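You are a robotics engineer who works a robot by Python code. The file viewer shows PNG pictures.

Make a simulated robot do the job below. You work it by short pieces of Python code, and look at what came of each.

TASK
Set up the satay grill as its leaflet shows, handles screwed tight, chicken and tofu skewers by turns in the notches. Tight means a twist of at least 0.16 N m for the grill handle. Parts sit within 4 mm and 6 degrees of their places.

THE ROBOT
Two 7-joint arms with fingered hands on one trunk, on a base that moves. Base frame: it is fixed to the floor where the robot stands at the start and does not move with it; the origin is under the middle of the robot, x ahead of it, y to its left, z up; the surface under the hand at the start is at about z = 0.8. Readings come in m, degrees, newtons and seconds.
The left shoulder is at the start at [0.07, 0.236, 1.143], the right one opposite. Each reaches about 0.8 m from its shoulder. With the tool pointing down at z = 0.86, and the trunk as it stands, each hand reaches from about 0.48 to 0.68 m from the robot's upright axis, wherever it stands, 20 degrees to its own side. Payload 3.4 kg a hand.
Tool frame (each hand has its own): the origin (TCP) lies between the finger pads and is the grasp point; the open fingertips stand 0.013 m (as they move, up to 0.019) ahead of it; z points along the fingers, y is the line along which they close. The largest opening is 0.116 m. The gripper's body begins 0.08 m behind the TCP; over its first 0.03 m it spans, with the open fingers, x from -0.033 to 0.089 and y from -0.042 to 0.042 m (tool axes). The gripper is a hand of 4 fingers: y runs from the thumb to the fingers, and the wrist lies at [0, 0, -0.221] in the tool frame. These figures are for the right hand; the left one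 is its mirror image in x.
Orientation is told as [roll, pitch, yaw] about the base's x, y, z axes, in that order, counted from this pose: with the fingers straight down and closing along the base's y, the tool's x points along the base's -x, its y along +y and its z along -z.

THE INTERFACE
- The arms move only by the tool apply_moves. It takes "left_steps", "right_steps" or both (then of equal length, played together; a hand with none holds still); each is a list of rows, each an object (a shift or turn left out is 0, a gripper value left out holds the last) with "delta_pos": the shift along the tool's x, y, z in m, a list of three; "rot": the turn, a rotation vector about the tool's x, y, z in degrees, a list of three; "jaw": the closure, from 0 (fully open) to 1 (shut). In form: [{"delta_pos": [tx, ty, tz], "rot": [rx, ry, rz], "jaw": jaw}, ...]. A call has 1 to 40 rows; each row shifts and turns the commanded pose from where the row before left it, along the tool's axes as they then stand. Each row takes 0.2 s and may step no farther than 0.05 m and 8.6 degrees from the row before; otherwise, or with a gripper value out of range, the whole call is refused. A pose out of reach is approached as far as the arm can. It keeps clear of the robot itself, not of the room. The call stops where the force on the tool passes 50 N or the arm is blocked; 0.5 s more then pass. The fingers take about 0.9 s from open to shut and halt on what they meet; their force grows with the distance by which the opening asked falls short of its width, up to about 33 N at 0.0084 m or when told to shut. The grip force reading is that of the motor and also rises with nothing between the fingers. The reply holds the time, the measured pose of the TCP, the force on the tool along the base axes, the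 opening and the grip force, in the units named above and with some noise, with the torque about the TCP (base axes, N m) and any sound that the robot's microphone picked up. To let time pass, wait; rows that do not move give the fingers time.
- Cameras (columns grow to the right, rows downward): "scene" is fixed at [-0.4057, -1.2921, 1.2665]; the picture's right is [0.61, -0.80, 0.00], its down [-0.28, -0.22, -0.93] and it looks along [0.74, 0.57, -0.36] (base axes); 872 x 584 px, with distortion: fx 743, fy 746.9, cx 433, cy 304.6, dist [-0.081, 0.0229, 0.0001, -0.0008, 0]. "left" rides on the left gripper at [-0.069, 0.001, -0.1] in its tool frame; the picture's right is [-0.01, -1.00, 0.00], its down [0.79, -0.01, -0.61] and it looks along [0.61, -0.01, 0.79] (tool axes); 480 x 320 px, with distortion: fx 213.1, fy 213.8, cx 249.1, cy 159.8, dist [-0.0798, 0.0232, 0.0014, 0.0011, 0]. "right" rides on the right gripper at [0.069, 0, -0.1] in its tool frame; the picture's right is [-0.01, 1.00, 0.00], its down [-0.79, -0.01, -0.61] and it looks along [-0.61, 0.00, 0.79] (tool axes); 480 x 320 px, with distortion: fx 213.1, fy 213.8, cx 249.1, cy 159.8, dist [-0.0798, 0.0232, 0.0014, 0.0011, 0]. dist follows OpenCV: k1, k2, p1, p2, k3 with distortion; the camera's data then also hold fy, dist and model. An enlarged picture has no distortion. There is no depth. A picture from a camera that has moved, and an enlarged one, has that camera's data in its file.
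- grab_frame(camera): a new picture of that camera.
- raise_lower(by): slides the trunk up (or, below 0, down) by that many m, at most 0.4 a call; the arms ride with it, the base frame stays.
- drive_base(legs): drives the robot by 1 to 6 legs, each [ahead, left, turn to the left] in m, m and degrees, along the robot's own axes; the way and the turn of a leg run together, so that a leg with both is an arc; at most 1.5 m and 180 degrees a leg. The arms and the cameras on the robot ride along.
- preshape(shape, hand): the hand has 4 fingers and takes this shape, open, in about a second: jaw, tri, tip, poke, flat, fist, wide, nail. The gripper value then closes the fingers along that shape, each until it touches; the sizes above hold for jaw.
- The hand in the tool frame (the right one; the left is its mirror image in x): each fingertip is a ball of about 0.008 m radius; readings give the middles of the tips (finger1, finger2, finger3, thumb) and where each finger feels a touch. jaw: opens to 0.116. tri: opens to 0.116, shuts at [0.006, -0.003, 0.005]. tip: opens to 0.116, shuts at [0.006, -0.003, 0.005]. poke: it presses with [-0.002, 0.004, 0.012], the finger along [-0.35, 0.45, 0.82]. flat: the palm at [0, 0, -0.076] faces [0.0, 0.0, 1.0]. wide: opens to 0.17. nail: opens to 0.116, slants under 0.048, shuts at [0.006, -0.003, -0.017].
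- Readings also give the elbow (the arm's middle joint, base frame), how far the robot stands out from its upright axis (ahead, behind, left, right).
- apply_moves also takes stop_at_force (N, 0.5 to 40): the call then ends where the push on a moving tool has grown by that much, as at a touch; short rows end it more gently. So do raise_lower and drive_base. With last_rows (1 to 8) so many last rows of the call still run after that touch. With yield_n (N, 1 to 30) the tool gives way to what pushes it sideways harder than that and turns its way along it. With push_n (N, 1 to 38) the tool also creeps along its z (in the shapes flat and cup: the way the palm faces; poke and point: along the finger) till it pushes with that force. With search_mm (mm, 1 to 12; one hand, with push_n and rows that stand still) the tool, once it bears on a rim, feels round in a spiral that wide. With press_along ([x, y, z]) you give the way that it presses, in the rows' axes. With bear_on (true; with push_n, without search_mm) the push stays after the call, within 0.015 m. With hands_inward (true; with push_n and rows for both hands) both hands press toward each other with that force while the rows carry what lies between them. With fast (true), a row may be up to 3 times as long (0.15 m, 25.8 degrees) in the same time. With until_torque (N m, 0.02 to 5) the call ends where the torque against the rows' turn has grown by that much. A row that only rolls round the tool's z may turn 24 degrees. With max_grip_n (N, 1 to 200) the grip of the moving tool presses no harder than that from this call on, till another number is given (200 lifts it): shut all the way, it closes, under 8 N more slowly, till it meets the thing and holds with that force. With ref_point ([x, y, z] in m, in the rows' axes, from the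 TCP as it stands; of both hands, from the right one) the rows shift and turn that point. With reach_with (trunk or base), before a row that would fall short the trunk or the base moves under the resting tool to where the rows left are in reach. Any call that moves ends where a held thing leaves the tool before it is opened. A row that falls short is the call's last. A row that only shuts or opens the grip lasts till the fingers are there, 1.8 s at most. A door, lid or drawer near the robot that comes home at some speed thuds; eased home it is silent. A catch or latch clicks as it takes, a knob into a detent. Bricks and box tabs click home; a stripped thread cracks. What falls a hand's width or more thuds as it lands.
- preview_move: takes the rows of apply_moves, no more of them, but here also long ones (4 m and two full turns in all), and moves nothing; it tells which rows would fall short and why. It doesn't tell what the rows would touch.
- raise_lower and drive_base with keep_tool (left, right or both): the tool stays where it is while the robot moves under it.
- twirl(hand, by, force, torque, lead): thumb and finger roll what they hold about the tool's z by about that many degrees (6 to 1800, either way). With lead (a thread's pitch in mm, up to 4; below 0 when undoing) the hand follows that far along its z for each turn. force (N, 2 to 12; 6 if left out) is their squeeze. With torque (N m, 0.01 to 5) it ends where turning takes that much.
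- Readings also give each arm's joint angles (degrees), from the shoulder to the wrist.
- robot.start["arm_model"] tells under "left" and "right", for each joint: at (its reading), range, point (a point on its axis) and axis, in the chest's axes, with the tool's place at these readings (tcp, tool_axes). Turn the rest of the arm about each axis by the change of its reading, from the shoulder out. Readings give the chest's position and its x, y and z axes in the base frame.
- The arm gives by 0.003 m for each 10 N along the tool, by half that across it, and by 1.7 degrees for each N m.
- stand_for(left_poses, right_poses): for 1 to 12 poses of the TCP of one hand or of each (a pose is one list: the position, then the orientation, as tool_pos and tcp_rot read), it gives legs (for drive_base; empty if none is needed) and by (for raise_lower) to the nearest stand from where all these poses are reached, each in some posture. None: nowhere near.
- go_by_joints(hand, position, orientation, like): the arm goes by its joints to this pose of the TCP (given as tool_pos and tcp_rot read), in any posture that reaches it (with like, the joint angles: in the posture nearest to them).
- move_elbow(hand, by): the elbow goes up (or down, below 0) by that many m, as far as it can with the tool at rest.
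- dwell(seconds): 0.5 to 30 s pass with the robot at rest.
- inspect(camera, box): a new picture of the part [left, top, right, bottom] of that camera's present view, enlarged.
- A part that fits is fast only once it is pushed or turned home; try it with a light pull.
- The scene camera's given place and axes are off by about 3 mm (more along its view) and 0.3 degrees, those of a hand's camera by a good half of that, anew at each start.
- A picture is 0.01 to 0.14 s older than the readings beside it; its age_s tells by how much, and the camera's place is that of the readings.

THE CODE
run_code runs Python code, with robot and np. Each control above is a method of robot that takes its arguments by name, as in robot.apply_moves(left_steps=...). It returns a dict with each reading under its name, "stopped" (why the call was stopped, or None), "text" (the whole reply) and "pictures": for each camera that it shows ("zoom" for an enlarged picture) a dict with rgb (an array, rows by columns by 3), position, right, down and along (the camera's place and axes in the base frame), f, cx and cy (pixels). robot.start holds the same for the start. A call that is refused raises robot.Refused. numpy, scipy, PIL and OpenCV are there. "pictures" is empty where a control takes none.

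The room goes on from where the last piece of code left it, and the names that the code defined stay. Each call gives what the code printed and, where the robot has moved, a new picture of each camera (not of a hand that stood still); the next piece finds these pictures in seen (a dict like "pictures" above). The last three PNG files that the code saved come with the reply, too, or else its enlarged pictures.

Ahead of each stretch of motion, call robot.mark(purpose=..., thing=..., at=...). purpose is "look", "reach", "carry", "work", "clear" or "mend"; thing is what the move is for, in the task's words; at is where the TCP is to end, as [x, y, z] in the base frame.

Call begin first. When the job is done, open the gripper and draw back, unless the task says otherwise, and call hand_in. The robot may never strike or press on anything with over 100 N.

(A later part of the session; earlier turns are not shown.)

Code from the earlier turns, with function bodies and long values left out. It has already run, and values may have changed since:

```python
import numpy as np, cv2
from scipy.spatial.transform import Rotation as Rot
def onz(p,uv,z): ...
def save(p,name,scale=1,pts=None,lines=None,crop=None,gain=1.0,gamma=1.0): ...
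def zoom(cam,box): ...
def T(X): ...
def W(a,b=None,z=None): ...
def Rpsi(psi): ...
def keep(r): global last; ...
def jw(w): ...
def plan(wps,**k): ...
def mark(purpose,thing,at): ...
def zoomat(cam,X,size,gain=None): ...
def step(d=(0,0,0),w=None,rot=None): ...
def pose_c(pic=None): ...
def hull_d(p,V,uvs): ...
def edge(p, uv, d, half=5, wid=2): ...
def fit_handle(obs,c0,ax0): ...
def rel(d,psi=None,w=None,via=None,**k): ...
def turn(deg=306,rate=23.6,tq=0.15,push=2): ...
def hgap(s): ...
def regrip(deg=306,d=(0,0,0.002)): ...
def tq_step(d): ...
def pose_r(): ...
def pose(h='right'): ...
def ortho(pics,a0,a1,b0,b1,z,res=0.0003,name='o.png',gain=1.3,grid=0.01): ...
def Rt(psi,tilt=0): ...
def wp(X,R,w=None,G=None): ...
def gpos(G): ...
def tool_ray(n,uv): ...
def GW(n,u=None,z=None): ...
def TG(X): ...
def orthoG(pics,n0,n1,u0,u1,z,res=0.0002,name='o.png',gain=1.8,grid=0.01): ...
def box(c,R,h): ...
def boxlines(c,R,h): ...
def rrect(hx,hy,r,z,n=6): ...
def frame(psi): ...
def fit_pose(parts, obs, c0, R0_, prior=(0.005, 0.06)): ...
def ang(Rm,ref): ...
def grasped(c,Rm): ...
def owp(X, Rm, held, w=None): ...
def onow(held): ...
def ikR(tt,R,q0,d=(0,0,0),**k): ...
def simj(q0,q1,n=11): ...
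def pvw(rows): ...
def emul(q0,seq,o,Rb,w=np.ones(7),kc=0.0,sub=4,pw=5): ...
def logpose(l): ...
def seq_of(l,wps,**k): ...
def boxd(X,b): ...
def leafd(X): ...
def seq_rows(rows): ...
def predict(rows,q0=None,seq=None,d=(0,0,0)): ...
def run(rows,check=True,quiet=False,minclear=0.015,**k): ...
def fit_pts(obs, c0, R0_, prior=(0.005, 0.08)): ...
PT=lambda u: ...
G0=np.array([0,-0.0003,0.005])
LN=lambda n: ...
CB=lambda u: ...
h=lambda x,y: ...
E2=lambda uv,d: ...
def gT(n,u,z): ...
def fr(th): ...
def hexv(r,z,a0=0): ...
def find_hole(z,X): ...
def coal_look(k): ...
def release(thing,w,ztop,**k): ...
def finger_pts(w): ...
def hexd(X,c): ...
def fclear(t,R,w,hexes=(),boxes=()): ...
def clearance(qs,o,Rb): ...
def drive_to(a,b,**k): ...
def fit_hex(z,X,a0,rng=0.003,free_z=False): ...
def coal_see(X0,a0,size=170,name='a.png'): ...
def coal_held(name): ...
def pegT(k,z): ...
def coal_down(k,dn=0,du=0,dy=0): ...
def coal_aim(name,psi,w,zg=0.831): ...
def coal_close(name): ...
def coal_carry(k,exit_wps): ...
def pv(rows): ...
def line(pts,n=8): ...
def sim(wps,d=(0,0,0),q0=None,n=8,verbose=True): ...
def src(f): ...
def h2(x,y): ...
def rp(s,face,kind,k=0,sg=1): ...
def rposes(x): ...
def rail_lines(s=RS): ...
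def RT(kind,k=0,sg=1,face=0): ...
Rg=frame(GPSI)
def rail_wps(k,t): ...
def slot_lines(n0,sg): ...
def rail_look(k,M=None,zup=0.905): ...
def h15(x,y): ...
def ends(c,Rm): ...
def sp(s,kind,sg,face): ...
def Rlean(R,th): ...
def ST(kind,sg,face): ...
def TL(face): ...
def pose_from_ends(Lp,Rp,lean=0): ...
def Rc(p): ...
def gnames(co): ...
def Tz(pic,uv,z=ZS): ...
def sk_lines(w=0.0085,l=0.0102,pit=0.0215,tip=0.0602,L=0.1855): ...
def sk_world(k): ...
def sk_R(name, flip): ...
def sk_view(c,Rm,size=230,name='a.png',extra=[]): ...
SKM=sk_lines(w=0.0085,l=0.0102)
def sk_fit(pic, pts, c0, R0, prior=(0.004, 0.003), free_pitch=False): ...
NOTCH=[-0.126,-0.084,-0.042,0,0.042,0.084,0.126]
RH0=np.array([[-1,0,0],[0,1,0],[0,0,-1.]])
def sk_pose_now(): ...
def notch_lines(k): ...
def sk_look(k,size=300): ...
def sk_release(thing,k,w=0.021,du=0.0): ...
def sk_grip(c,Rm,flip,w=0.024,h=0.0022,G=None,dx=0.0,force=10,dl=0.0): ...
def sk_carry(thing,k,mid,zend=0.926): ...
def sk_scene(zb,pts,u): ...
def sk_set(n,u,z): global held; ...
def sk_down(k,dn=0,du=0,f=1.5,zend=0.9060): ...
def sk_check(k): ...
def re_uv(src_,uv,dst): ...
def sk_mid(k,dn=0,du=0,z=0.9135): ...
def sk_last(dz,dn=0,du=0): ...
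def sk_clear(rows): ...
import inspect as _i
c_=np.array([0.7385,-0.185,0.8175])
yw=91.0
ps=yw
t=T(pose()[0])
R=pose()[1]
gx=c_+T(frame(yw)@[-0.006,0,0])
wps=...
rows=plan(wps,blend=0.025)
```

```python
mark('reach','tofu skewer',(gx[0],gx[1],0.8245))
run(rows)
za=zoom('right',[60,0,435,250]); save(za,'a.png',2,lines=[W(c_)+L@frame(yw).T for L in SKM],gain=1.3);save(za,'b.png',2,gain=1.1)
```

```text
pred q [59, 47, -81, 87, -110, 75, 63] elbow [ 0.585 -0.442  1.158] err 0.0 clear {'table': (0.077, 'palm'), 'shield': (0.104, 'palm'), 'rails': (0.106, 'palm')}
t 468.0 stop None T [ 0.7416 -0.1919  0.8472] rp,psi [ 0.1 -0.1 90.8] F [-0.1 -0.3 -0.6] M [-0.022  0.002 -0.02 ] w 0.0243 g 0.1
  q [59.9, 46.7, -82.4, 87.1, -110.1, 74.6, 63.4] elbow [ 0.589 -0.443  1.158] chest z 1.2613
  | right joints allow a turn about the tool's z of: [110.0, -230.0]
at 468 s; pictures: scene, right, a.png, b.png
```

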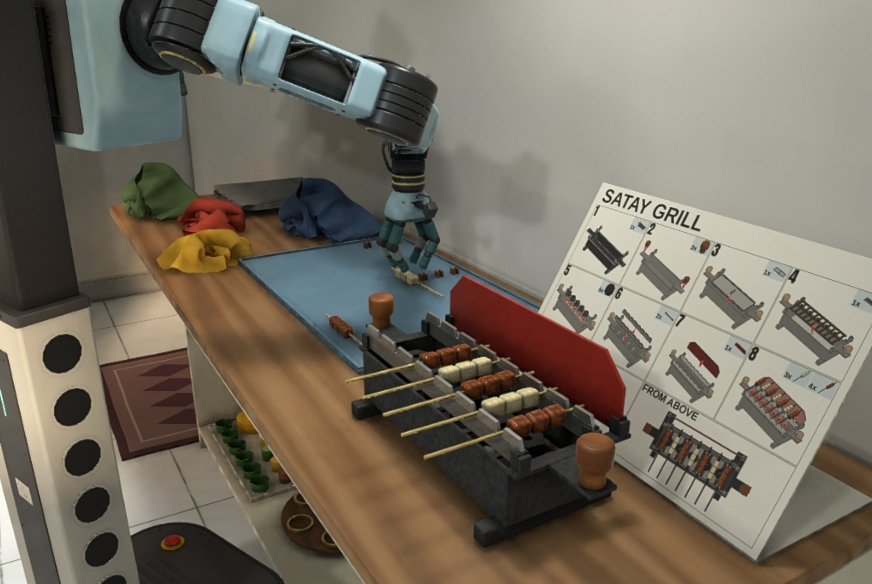

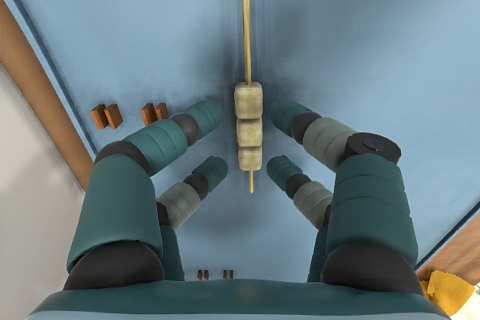

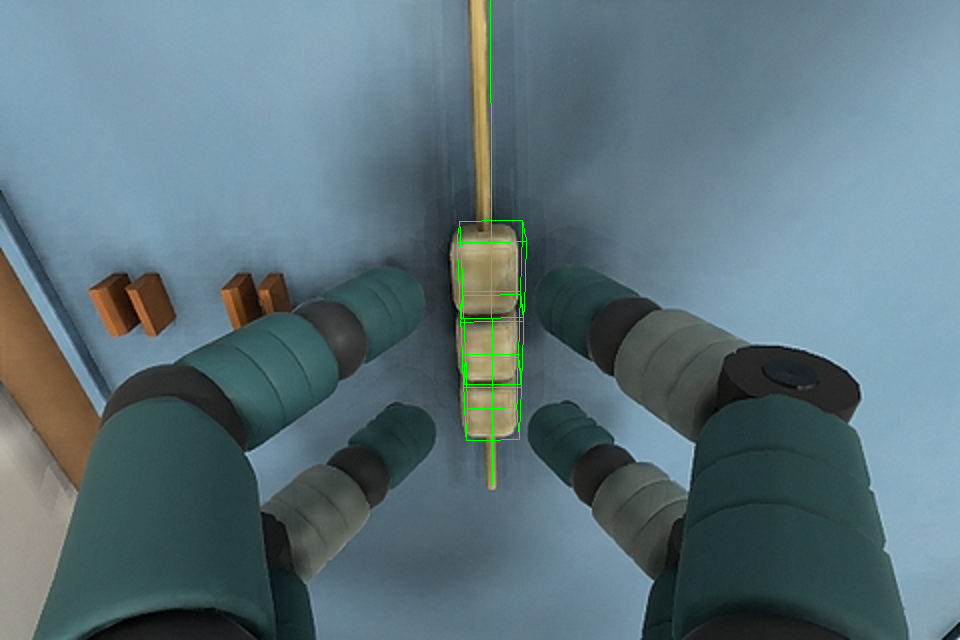

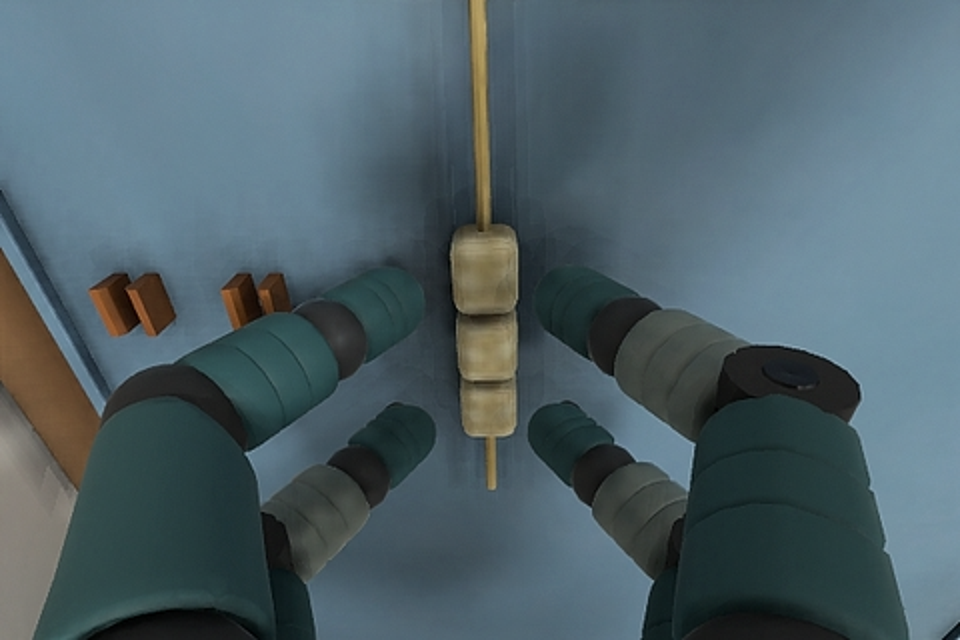

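```python
c,Rm=sk_fit(za,{'stick':(478,5),'stick2':(481,120),'eh':(484,229),'tip':(492,490)},W(c_),frame(yw))
for uv in [(273,273),(283,273),(260,289),(242,273),(252,274),(222,289),(231,291),(148,273),(160,274),(125,290),(137,292),(116,273),(89,290)]:
    print(uv,T(onz(za,h2(*uv),0.821)).round(4) if True else '')
z2=zoomat('scene',W((0.76,-0.19,0.82)),130);save(z2,'a.png',1.5,gain=1.4)
print(last['right_fingertips'])
```

```text
res [-0.1  0.1  0.1  0.2 -0.1 -0.3] centre [ 0.7399 -0.1864  0.8199] yaw 91.89 pitch 0.01 off from G0 [ -0.5   3.4 -24.6]
(273, 273) [ 0.7966 -0.2065  0.821 ]
(283, 273) [ 0.7939 -0.2065  0.821 ]
(260, 289) [ 0.8012 -0.202   0.821 ]
(242, 273) [ 0.8047 -0.2065  0.821 ]
(252, 274) [ 0.8022 -0.2062  0.821 ]
(222, 289) [ 0.8114 -0.202   0.821 ]
(231, 291) [ 0.8092 -0.2014  0.821 ]
(148, 273) [ 0.8295 -0.2063  0.821 ]
(160, 274) [ 0.8265 -0.2061  0.821 ]
(125, 290) [ 0.8376 -0.2015  0.821 ]
(137, 292) [ 0.8346 -0.201   0.821 ]
(116, 273) [ 0.838  -0.2063  0.821 ]
(89, 290) [ 0.8473 -0.2014  0.821 ]
[[0.0194, 0.0204, 0.0055], [-0.019, 0.0194, 0.0045], [-0.0194, -0.0203, 0.0042], [0.0191, -0.0202, 0.0045]]
at 468 s; pictures: a.png
```

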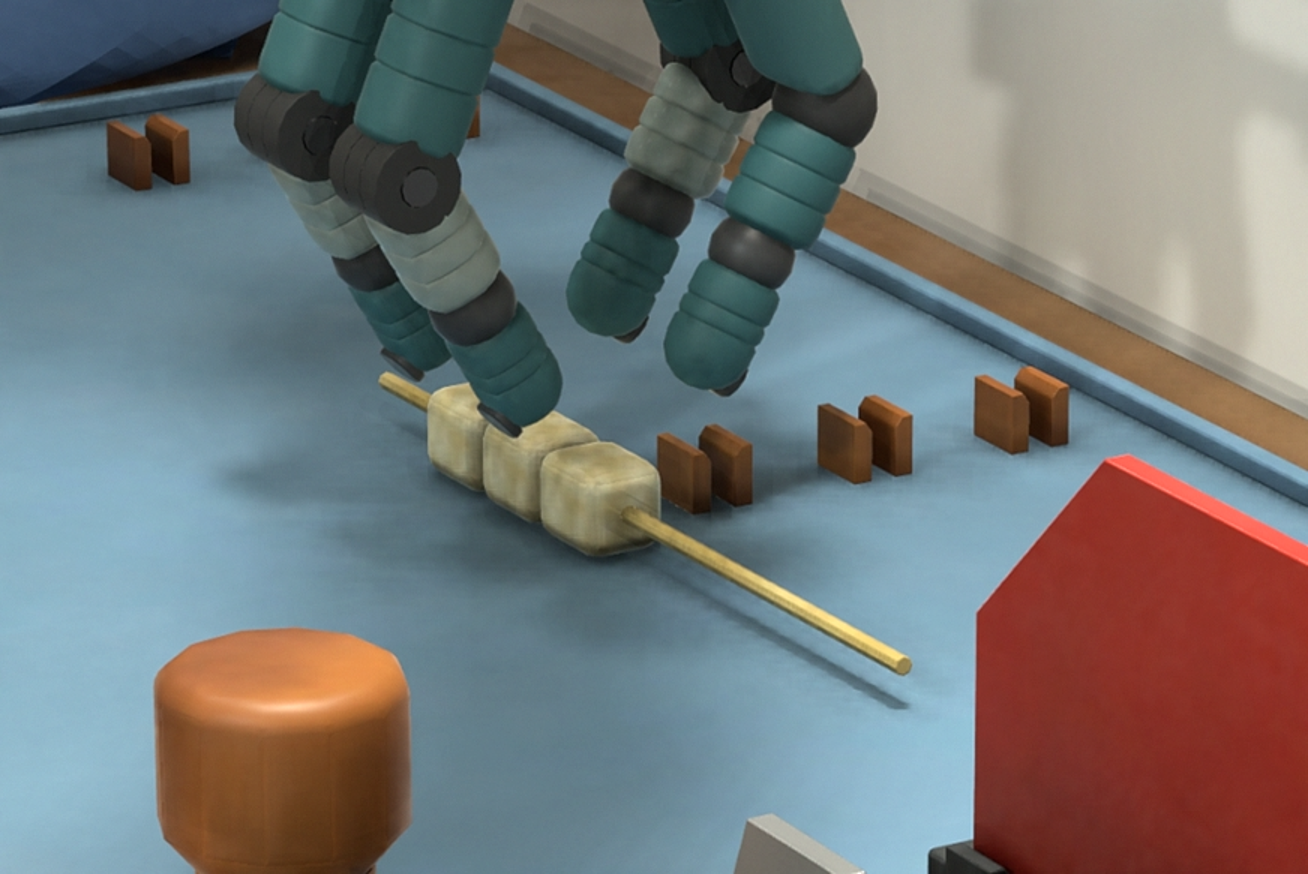

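```python
za=sk_grip(c,Rm,False,w=0.0225,dx=-0.007,force=8,dl=0.0)
print(last['right_fingertips'], last['text'][-400:])
```

```text
at [ 0.0009 -0.0003  0.0006] 
t 470.8 stop None T [ 0.7418 -0.1952  0.8253] rp,psi [ 0.1  0.1 92. ] F [ 0.8  0.3 -0.2] M [ 0.009  0.004 -0.01 ] w 0.0149 g 7.8
  q [58.0, 45.6, -83.2, 84.1, -111.0, 71.8, 61.1] elbow [ 0.585 -0.44   1.154] chest z 1.2613
  | right_touch: [[0.019, 0.0073, 0.0057], [-0.019, 0.0066, 0.0036], [-0.0186, -0.01, 0.0032], [0.0186, -0.0105, 0.0036]]
  | right joints allow a turn about the tool's z of: [110.0, -230.0]
[[0.0185, 0.0127, 0.004], [-0.0184, 0.0129, 0.004], [-0.019, -0.0154, 0.0042], [0.0191, -0.0151, 0.0048]] 5.6, -83.2, 84.1, -111.0, 71.8, 61.1]
right_elbow: [0.3727, -0.6301, 1.1536]
right joints allow a turn about the tool's z of: [110.0, -230.0]
trunk travel left (down, up): [-0.769, 0.171]
robot x, y, heading: [0.1216, -0.2188, -0.1]
stands out: [0.548, 0.263, 0.567, 0.479]
chest position: [0.1259, -0.2176, 1.2613]
chest axes: [[1.0, -0.0003, -0.0024], [0.0003, 1.0, -0.0002], [0.0024, 0.0002, 1.0]]
at 471 s; pictures: scene, right, b.png, a.png
```

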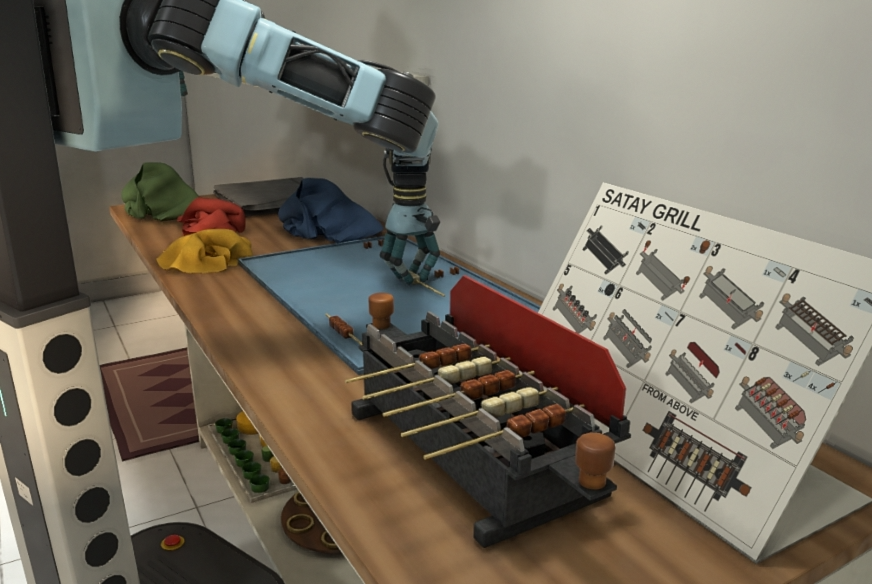

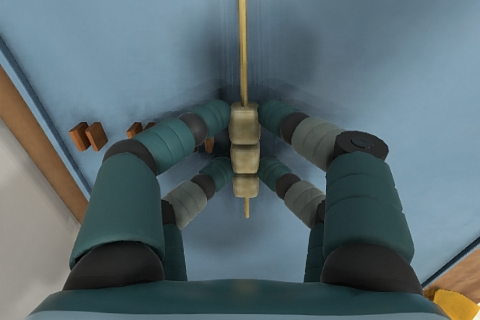

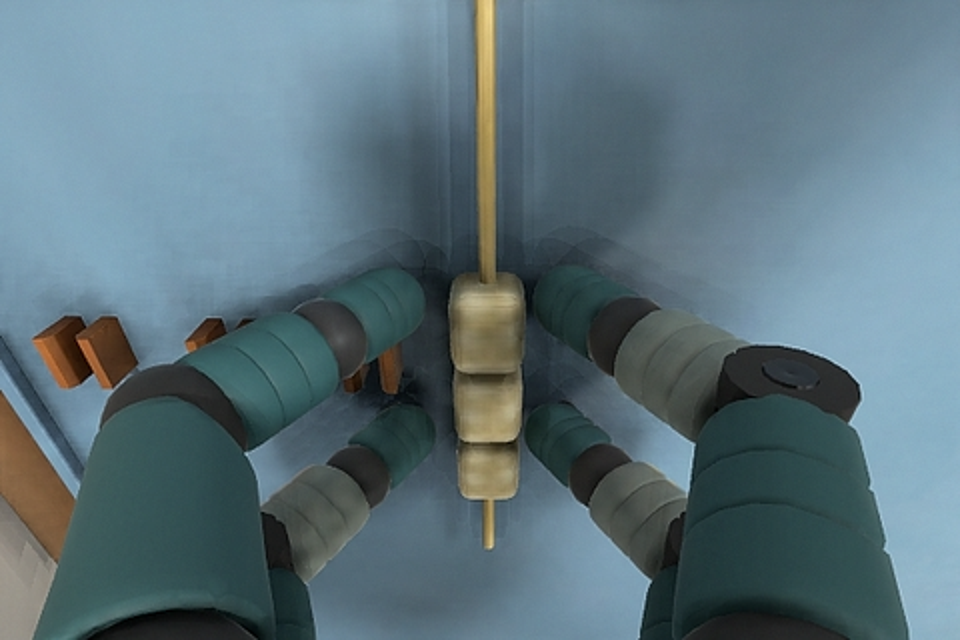

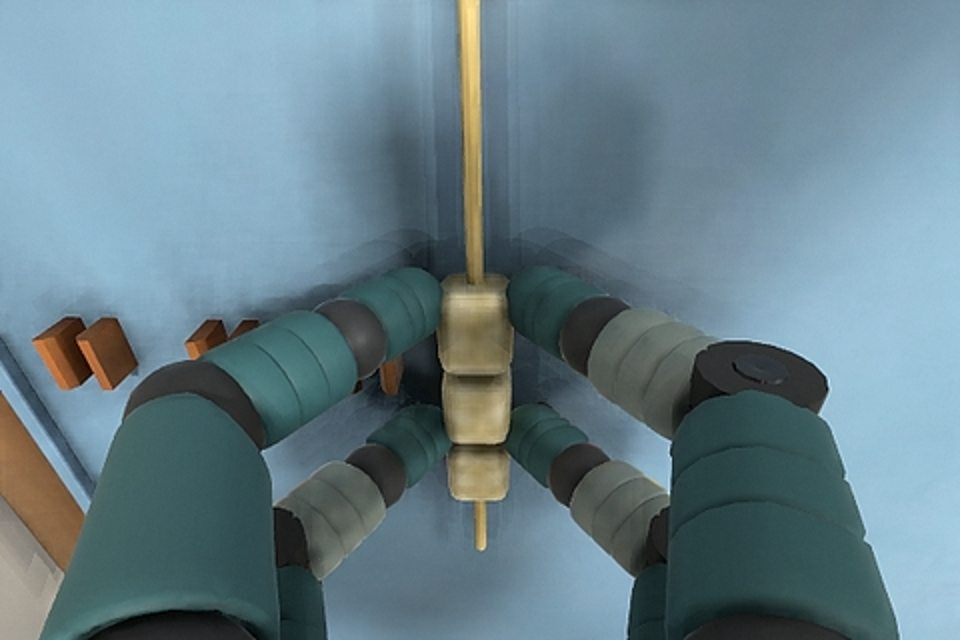

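```python
p,R=pose_c()
c,Rm=sk_fit(za,{'stick':(469.5,5),'stick2':(472,150),'eh':(475,281),'tip':(481.5,549)},p+R@[-0.007,-0.0013,0.008],R@RH0,prior=(0.001,0.003))
held=grasped(c,Rm);print(held[0]);held[0][2]=0.008
k=5;t=T(pose()[0]);R=pose()[1]
mid=[owp((0.725,-0.25,0.90),frame(86),held),owp((0.68,-0.40,0.96),frame(55),held),owp((0.63,-0.52,0.992),frame(16),held)]
rows=plan([(t+[0,0,0.03],R,None)]+mid+[owp(gT(0.03,NOTCH[k]+0.055,0.992),Rg,held),owp(gT(0.0,NOTCH[k]+0.004,0.975),Rg,held),owp(gT(0.001,NOTCH[k],0.926),Rg,held)],blend=0.018)
print(len(rows),pv(rows));out,s=predict(rows);print(s);print(np.array([o[0] for o in out]).round().astype(int))
```

```text
res [-0.2  0.3  0.2  0.   0.2 -0.6] centre [ 0.7434 -0.187   0.8185] yaw 91.90 pitch 0.02 off from G0 [ 1.7  7.6 -2.3]
[-0.0075 -0.0023  0.0072]
20 every row is in reach
q [65, 138, -105, 115, -85, 54, 85] elbow [ 0.269 -0.596  1.333] err 0.0 clear {'table': (0.065, 'palm'), 'shield': (0.073, 'palm'), 'rails': (0.086, 'palm')}
[[  59   46  -83   86 -110   73   61]
 [  61   50  -82   90 -109   76   63]
 [  61   57  -81   98 -108   77   65]
 [  62   65  -79  105 -105   79   68]
 [  61   73  -78  110 -103   78   73]
 [  61   81  -77  115 -101   77   77]
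 [  61   89  -77  119  -98   76   80]
 [  61   97  -77  121  -95   75   82]
 [  61  103  -77  123  -93   74   86]
 [  61  108  -78  124  -91   72   89]
 [  61  113  -79  124  -89   71   93]
 [  62  118  -79  124  -87   71   96]
 [  62  123  -81  124  -85   70   98]
 [  62  130  -84  126  -84   67   98]
 [  63  137  -87  126  -83   65   96]
 [  63  142  -91  125  -82   64   92]
 [  64  144  -96  120  -82   62   85]
 [  65  142 -101  118  -83   58   84]
 [  65  140 -104  116  -85   55   84]
 [  65  138 -105  115  -85   54   85]]
at 471 s; pictures: scene
```

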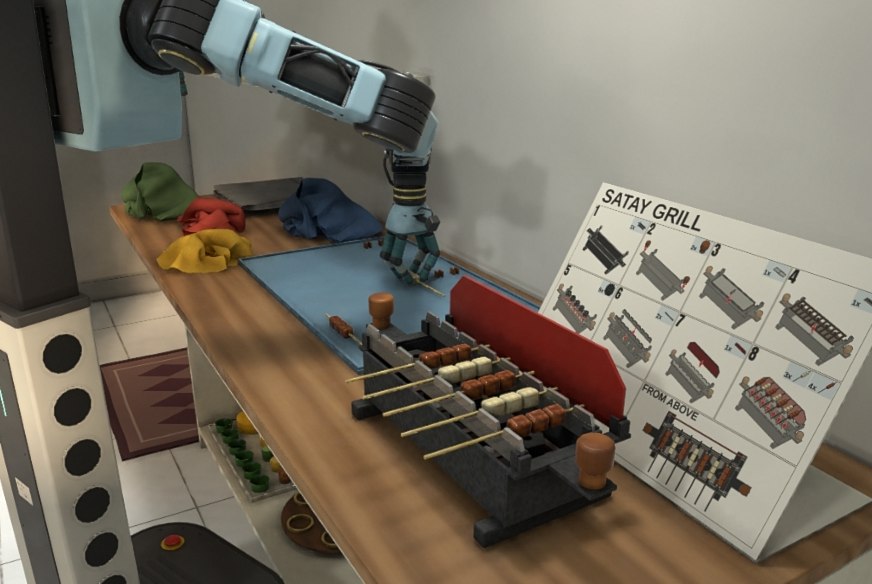

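```python
sk_carry('tofu skewer',5,mid)
za,zb=sk_look(5)
```

```text
skewer clearance 0.014 20
pred q [65, 138, -105, 115, -85, 54, 85] elbow [ 0.269 -0.596  1.333] err 0.0 clear {'table': (0.065, 'palm'), 'shield': (0.073, 'palm'), 'rails': (0.086, 'palm')}
t 475.5 stop None T [ 0.5126 -0.6471  0.9337] rp,psi [-0.1  0.2  0.6] F [-0.6  0.6 -0.2] M [0.   0.   0.01] w 0.0148 g 7.8
  q [67.5, 139.3, -105.4, 115.6, -86.5, 55.8, 84.7] elbow [ 0.264 -0.599  1.327] chest z 1.2598
  | right_touch: [[0.0188, 0.0082, 0.0051], [-0.0189, 0.0084, 0.0043], [-0.0191, -0.008, 0.0041], [0.0184, -0.0095, 0.0036]]
  | right joints allow a turn about the tool's z of: [90.0, -250.0]
centre [ -1.3  82.  926.2] rot [-0.1  0.1  0.1]
at 476 s; pictures: scene, right, a.png, b.png
```

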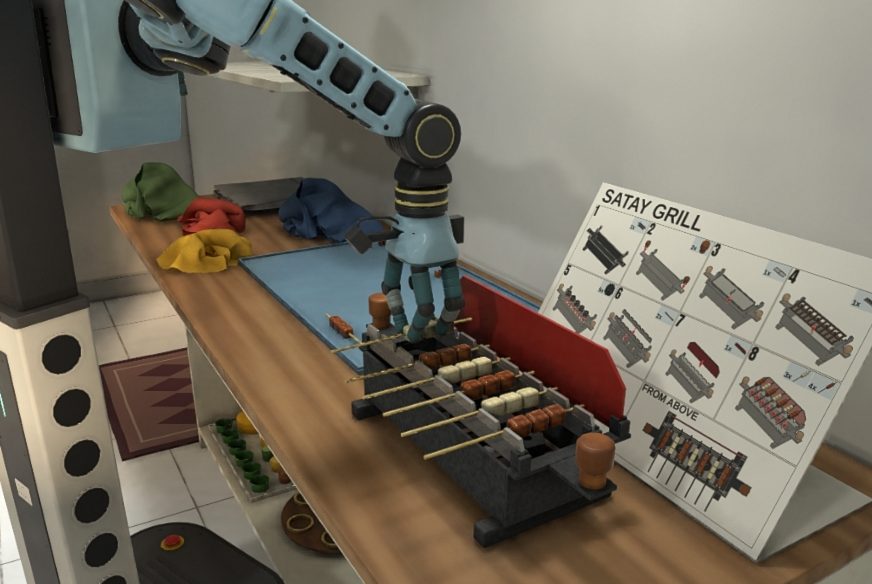

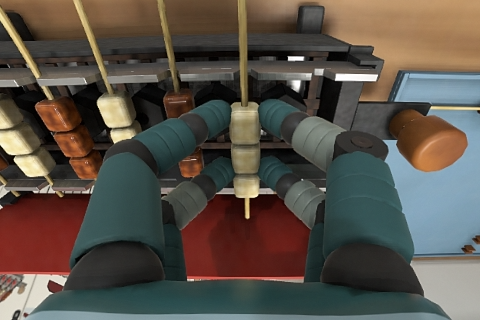

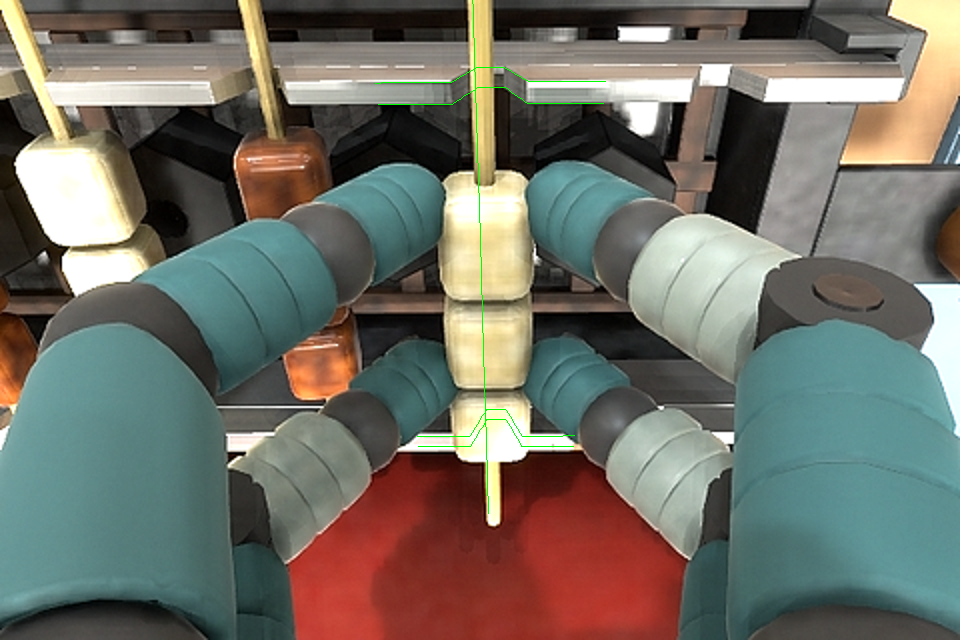

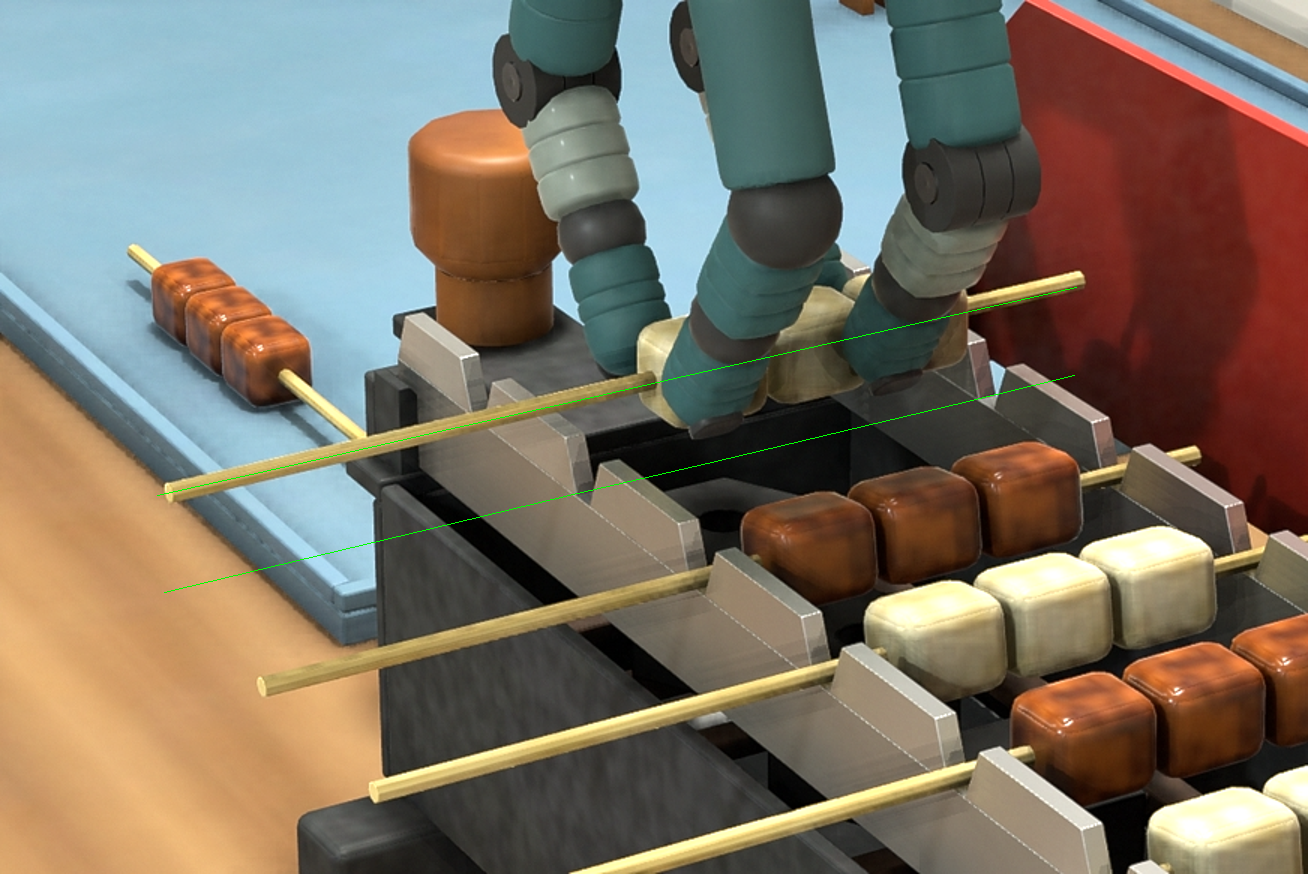

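```python
c0,R0=onow(held)
c,Rm=sk_fit(za,{'stick':(481.5,5),'stick2':(483.5,100),'eh':(485.5,181),'tip':(494,524)},c0,R0,prior=(0.001,0.003));print((TG(c)*1000).round(1),np.degrees(Rot.from_matrix(Rg.T@Rm).as_rotvec()).round(2))
nz=sk_scene(zb,{'end':(169,492.5),'eh':(654,380),'tip':(1083,279)},TG(c)[1]);print(nz)
```

```text
res [-0.1  0.  -0.1 -0.  -0.3 -0.4] centre [ 0.5202 -0.6483  0.9269] yaw 0.67 pitch -0.12 off from G0 [ 8.8 -0.5 -2.8]
[ -0.7  83.2 926.9] [-0.13  0.12  0.1 ]
end n0 1.4 z 925.9
eh n0 1.5 z 926.3
tip n0 0.7 z 927.0
[0.0012 0.9264]
at 476 s; pictures: none, as the robot has not moved
```

```python
sk_set(0.6,83.2,926.5)
sk_mid(5);print(last['stopped'])
za,zb=sk_look(5)
```

```text
None
centre [  2.6  84.5 914.2] rot [ 0.  -0.4  0.1]
at 477 s; pictures: scene, right, a.png, b.png
```

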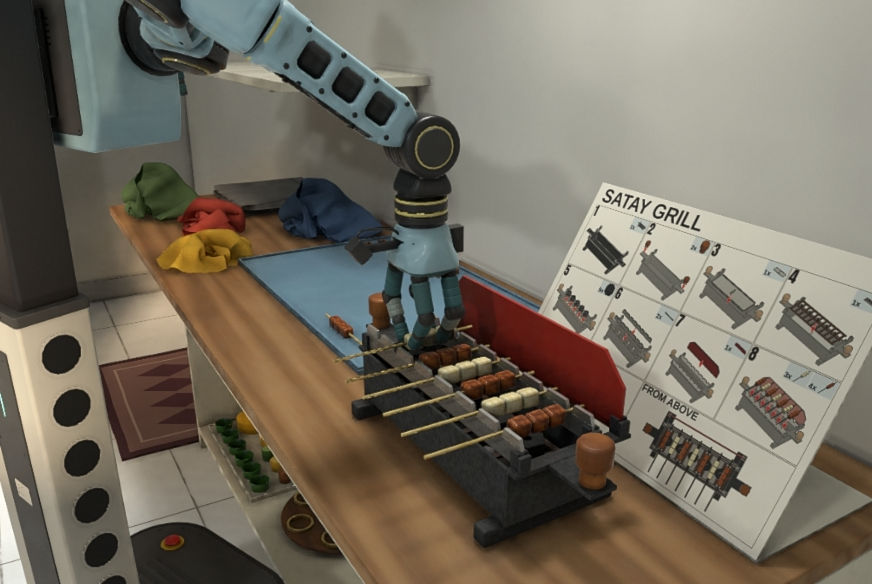

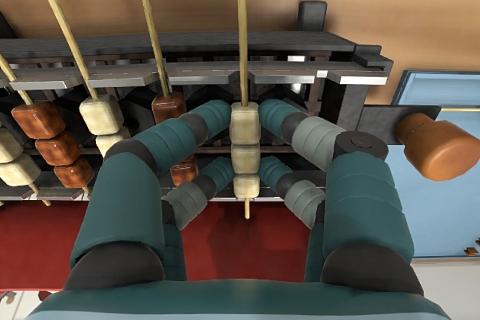

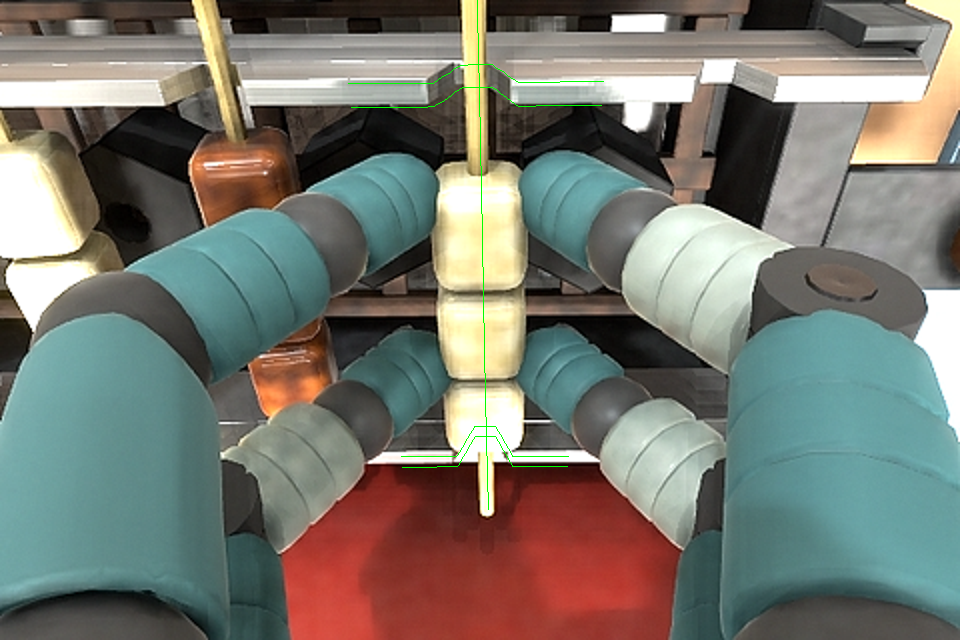

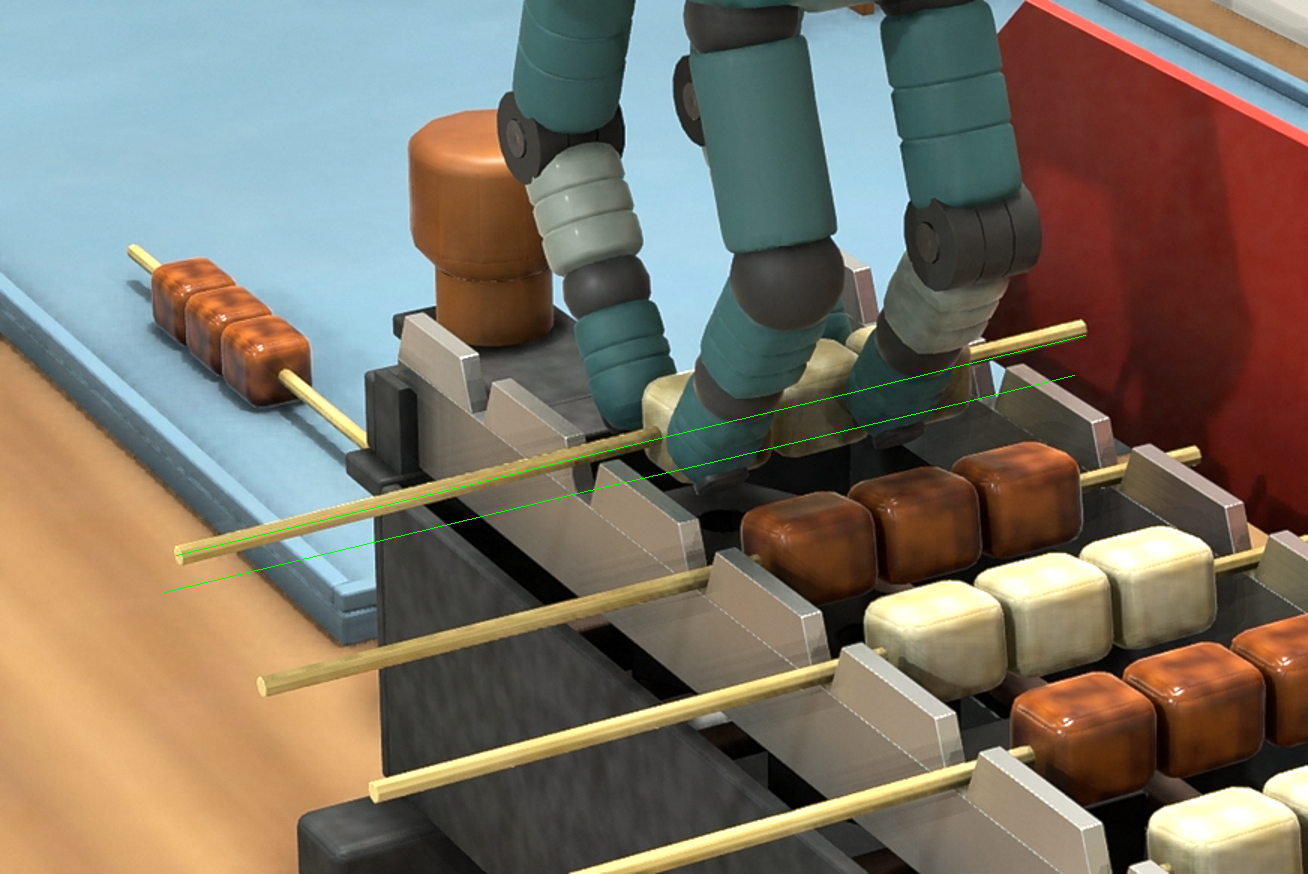

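```python
nz=sk_scene(zb,{'end':(180,556),'eh':(658,435),'tip':(1085,327)},0.0843);print(nz)
sk_last(0.0075,dn=-0.0018,du=-0.0002);print(last['stopped'])
za,zb=sk_look(5)
```

```text
end n0 3.2 z 913.1
eh n0 2.8 z 914.9
tip n0 2.2 z 916.6
[0.0027 0.9149]
t 478.4 stop stopped in row 4 (right hand): the force on the tool changed by as much as was asked; the commanded pose now lies on the row's line, as far along as the tool got T [ 0.5104 -0.6455  0.9153] rp,psi [ 0.1 -0.4  0.6] F [ 0.4 -0.2  0.6] M [0.005 0.013 0.03 ] w 0.0146 g 7.7
  q [67.8, 137.7, -108.9, 114.9, -88.0, 52.0, 85.5] elbow [ 0.27  -0.597  1.321] chest z 1.2598
  | right_touch: [[0.0186, 0.008, 0.0044], [-0.0186, 0.007, 0.0034], [-0.0183, -0.0094, 0.0039], [0.0195, -0.0095, 0.0036]]
  | right joints allow a turn about the tool's z of: [90.0, -250.0]
  | stopped in row 4 (right hand): the force on the tool changed by as much as was asked; the commanded pose now lies on the row's line, as far along as the tool got
stopped in row 4 (right hand): the force on the tool changed by as much as was asked; the commanded pose now lies on the row's line, as far along as the tool got
centre [ -0.7  85.2 907.8] rot [ 0.1 -0.4  0.1]
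at 478 s; pictures: scene, right, a.png, b.png
```

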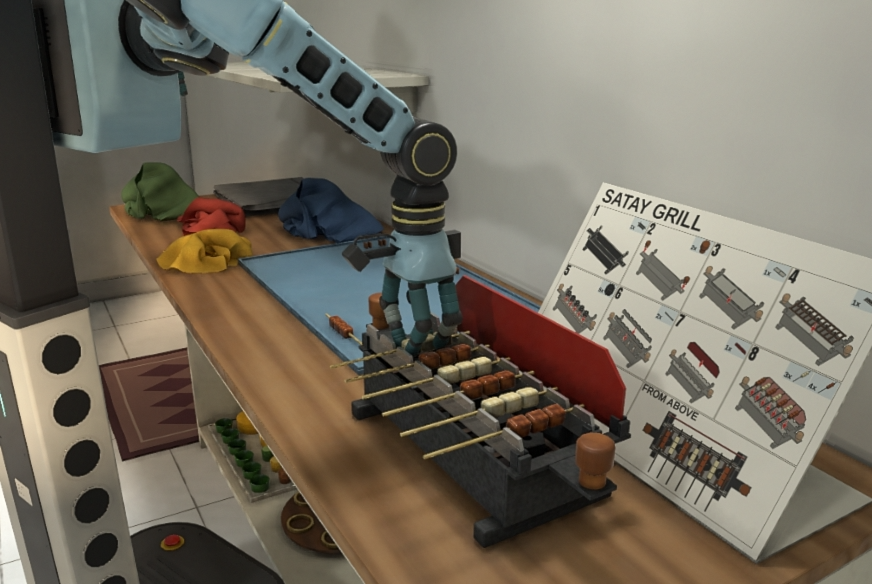

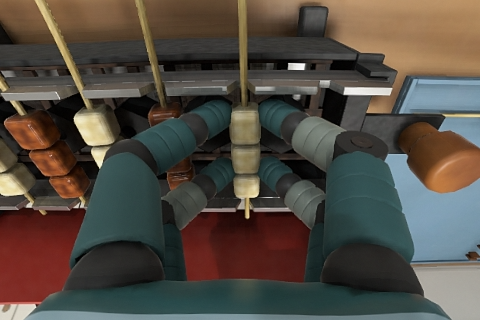

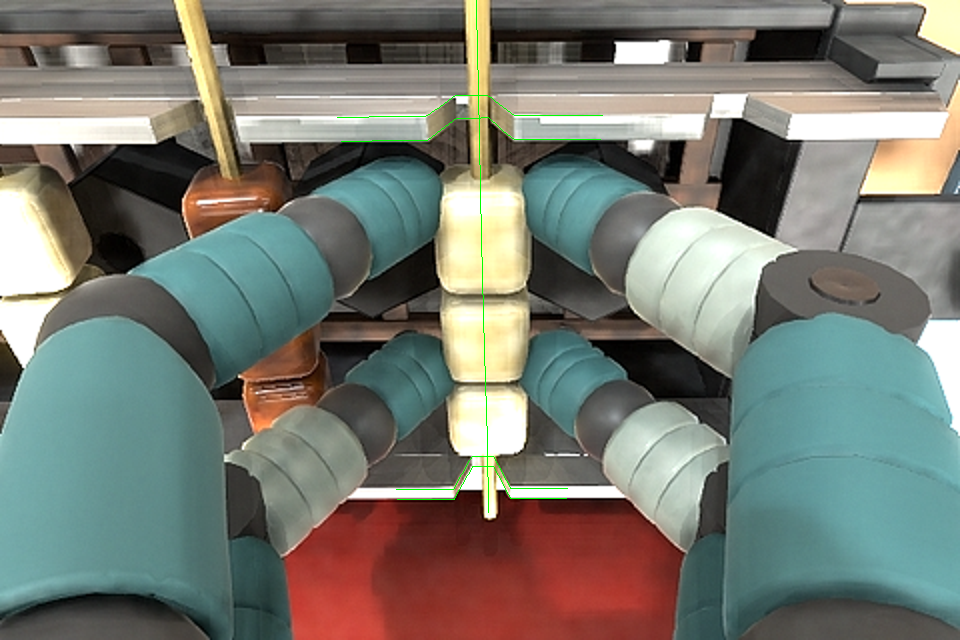

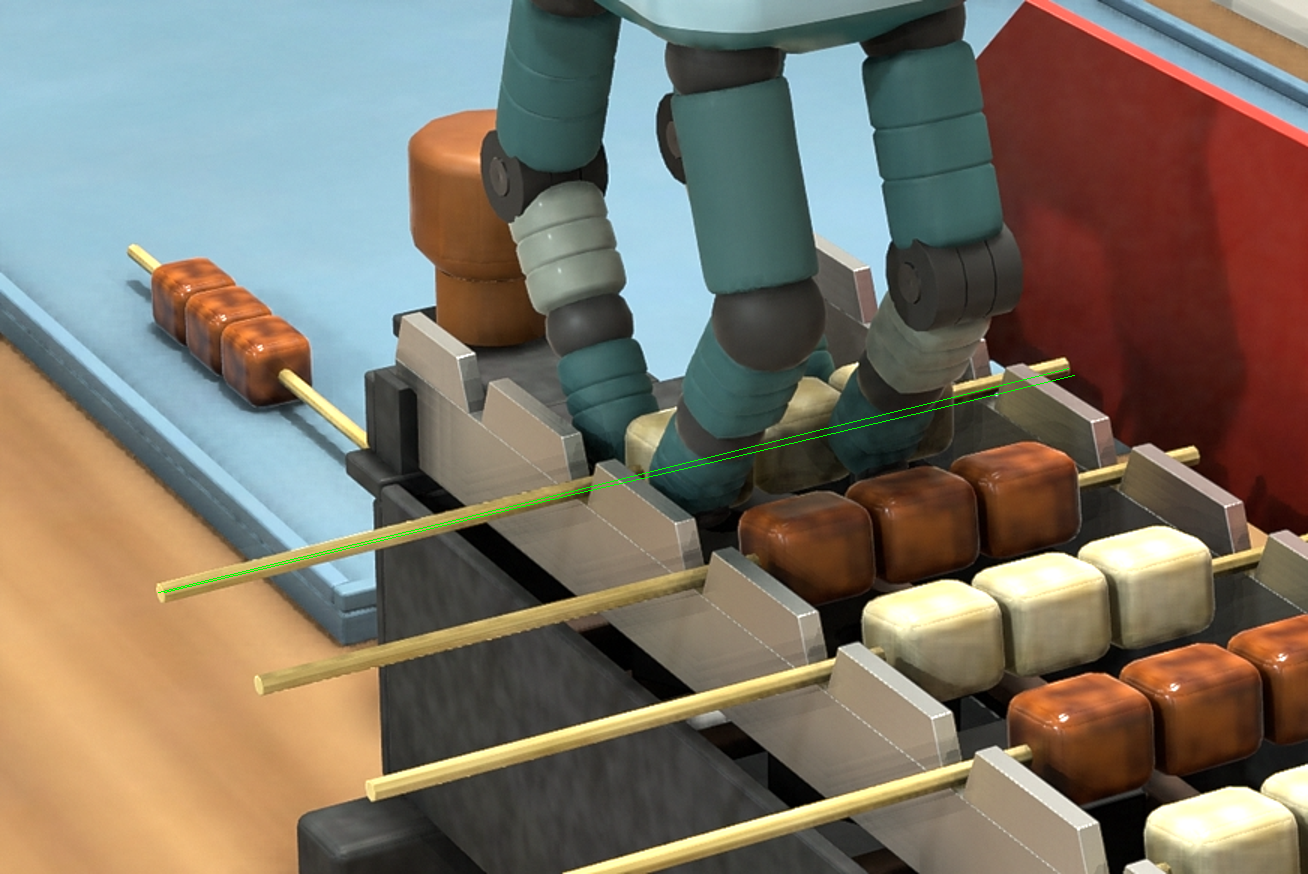

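```python
sk_release('tofu skewer',5,w=0.021)
za,zb=sk_check(5)
```

```text
at 480 s; pictures: scene, right, a.png, b.png
```

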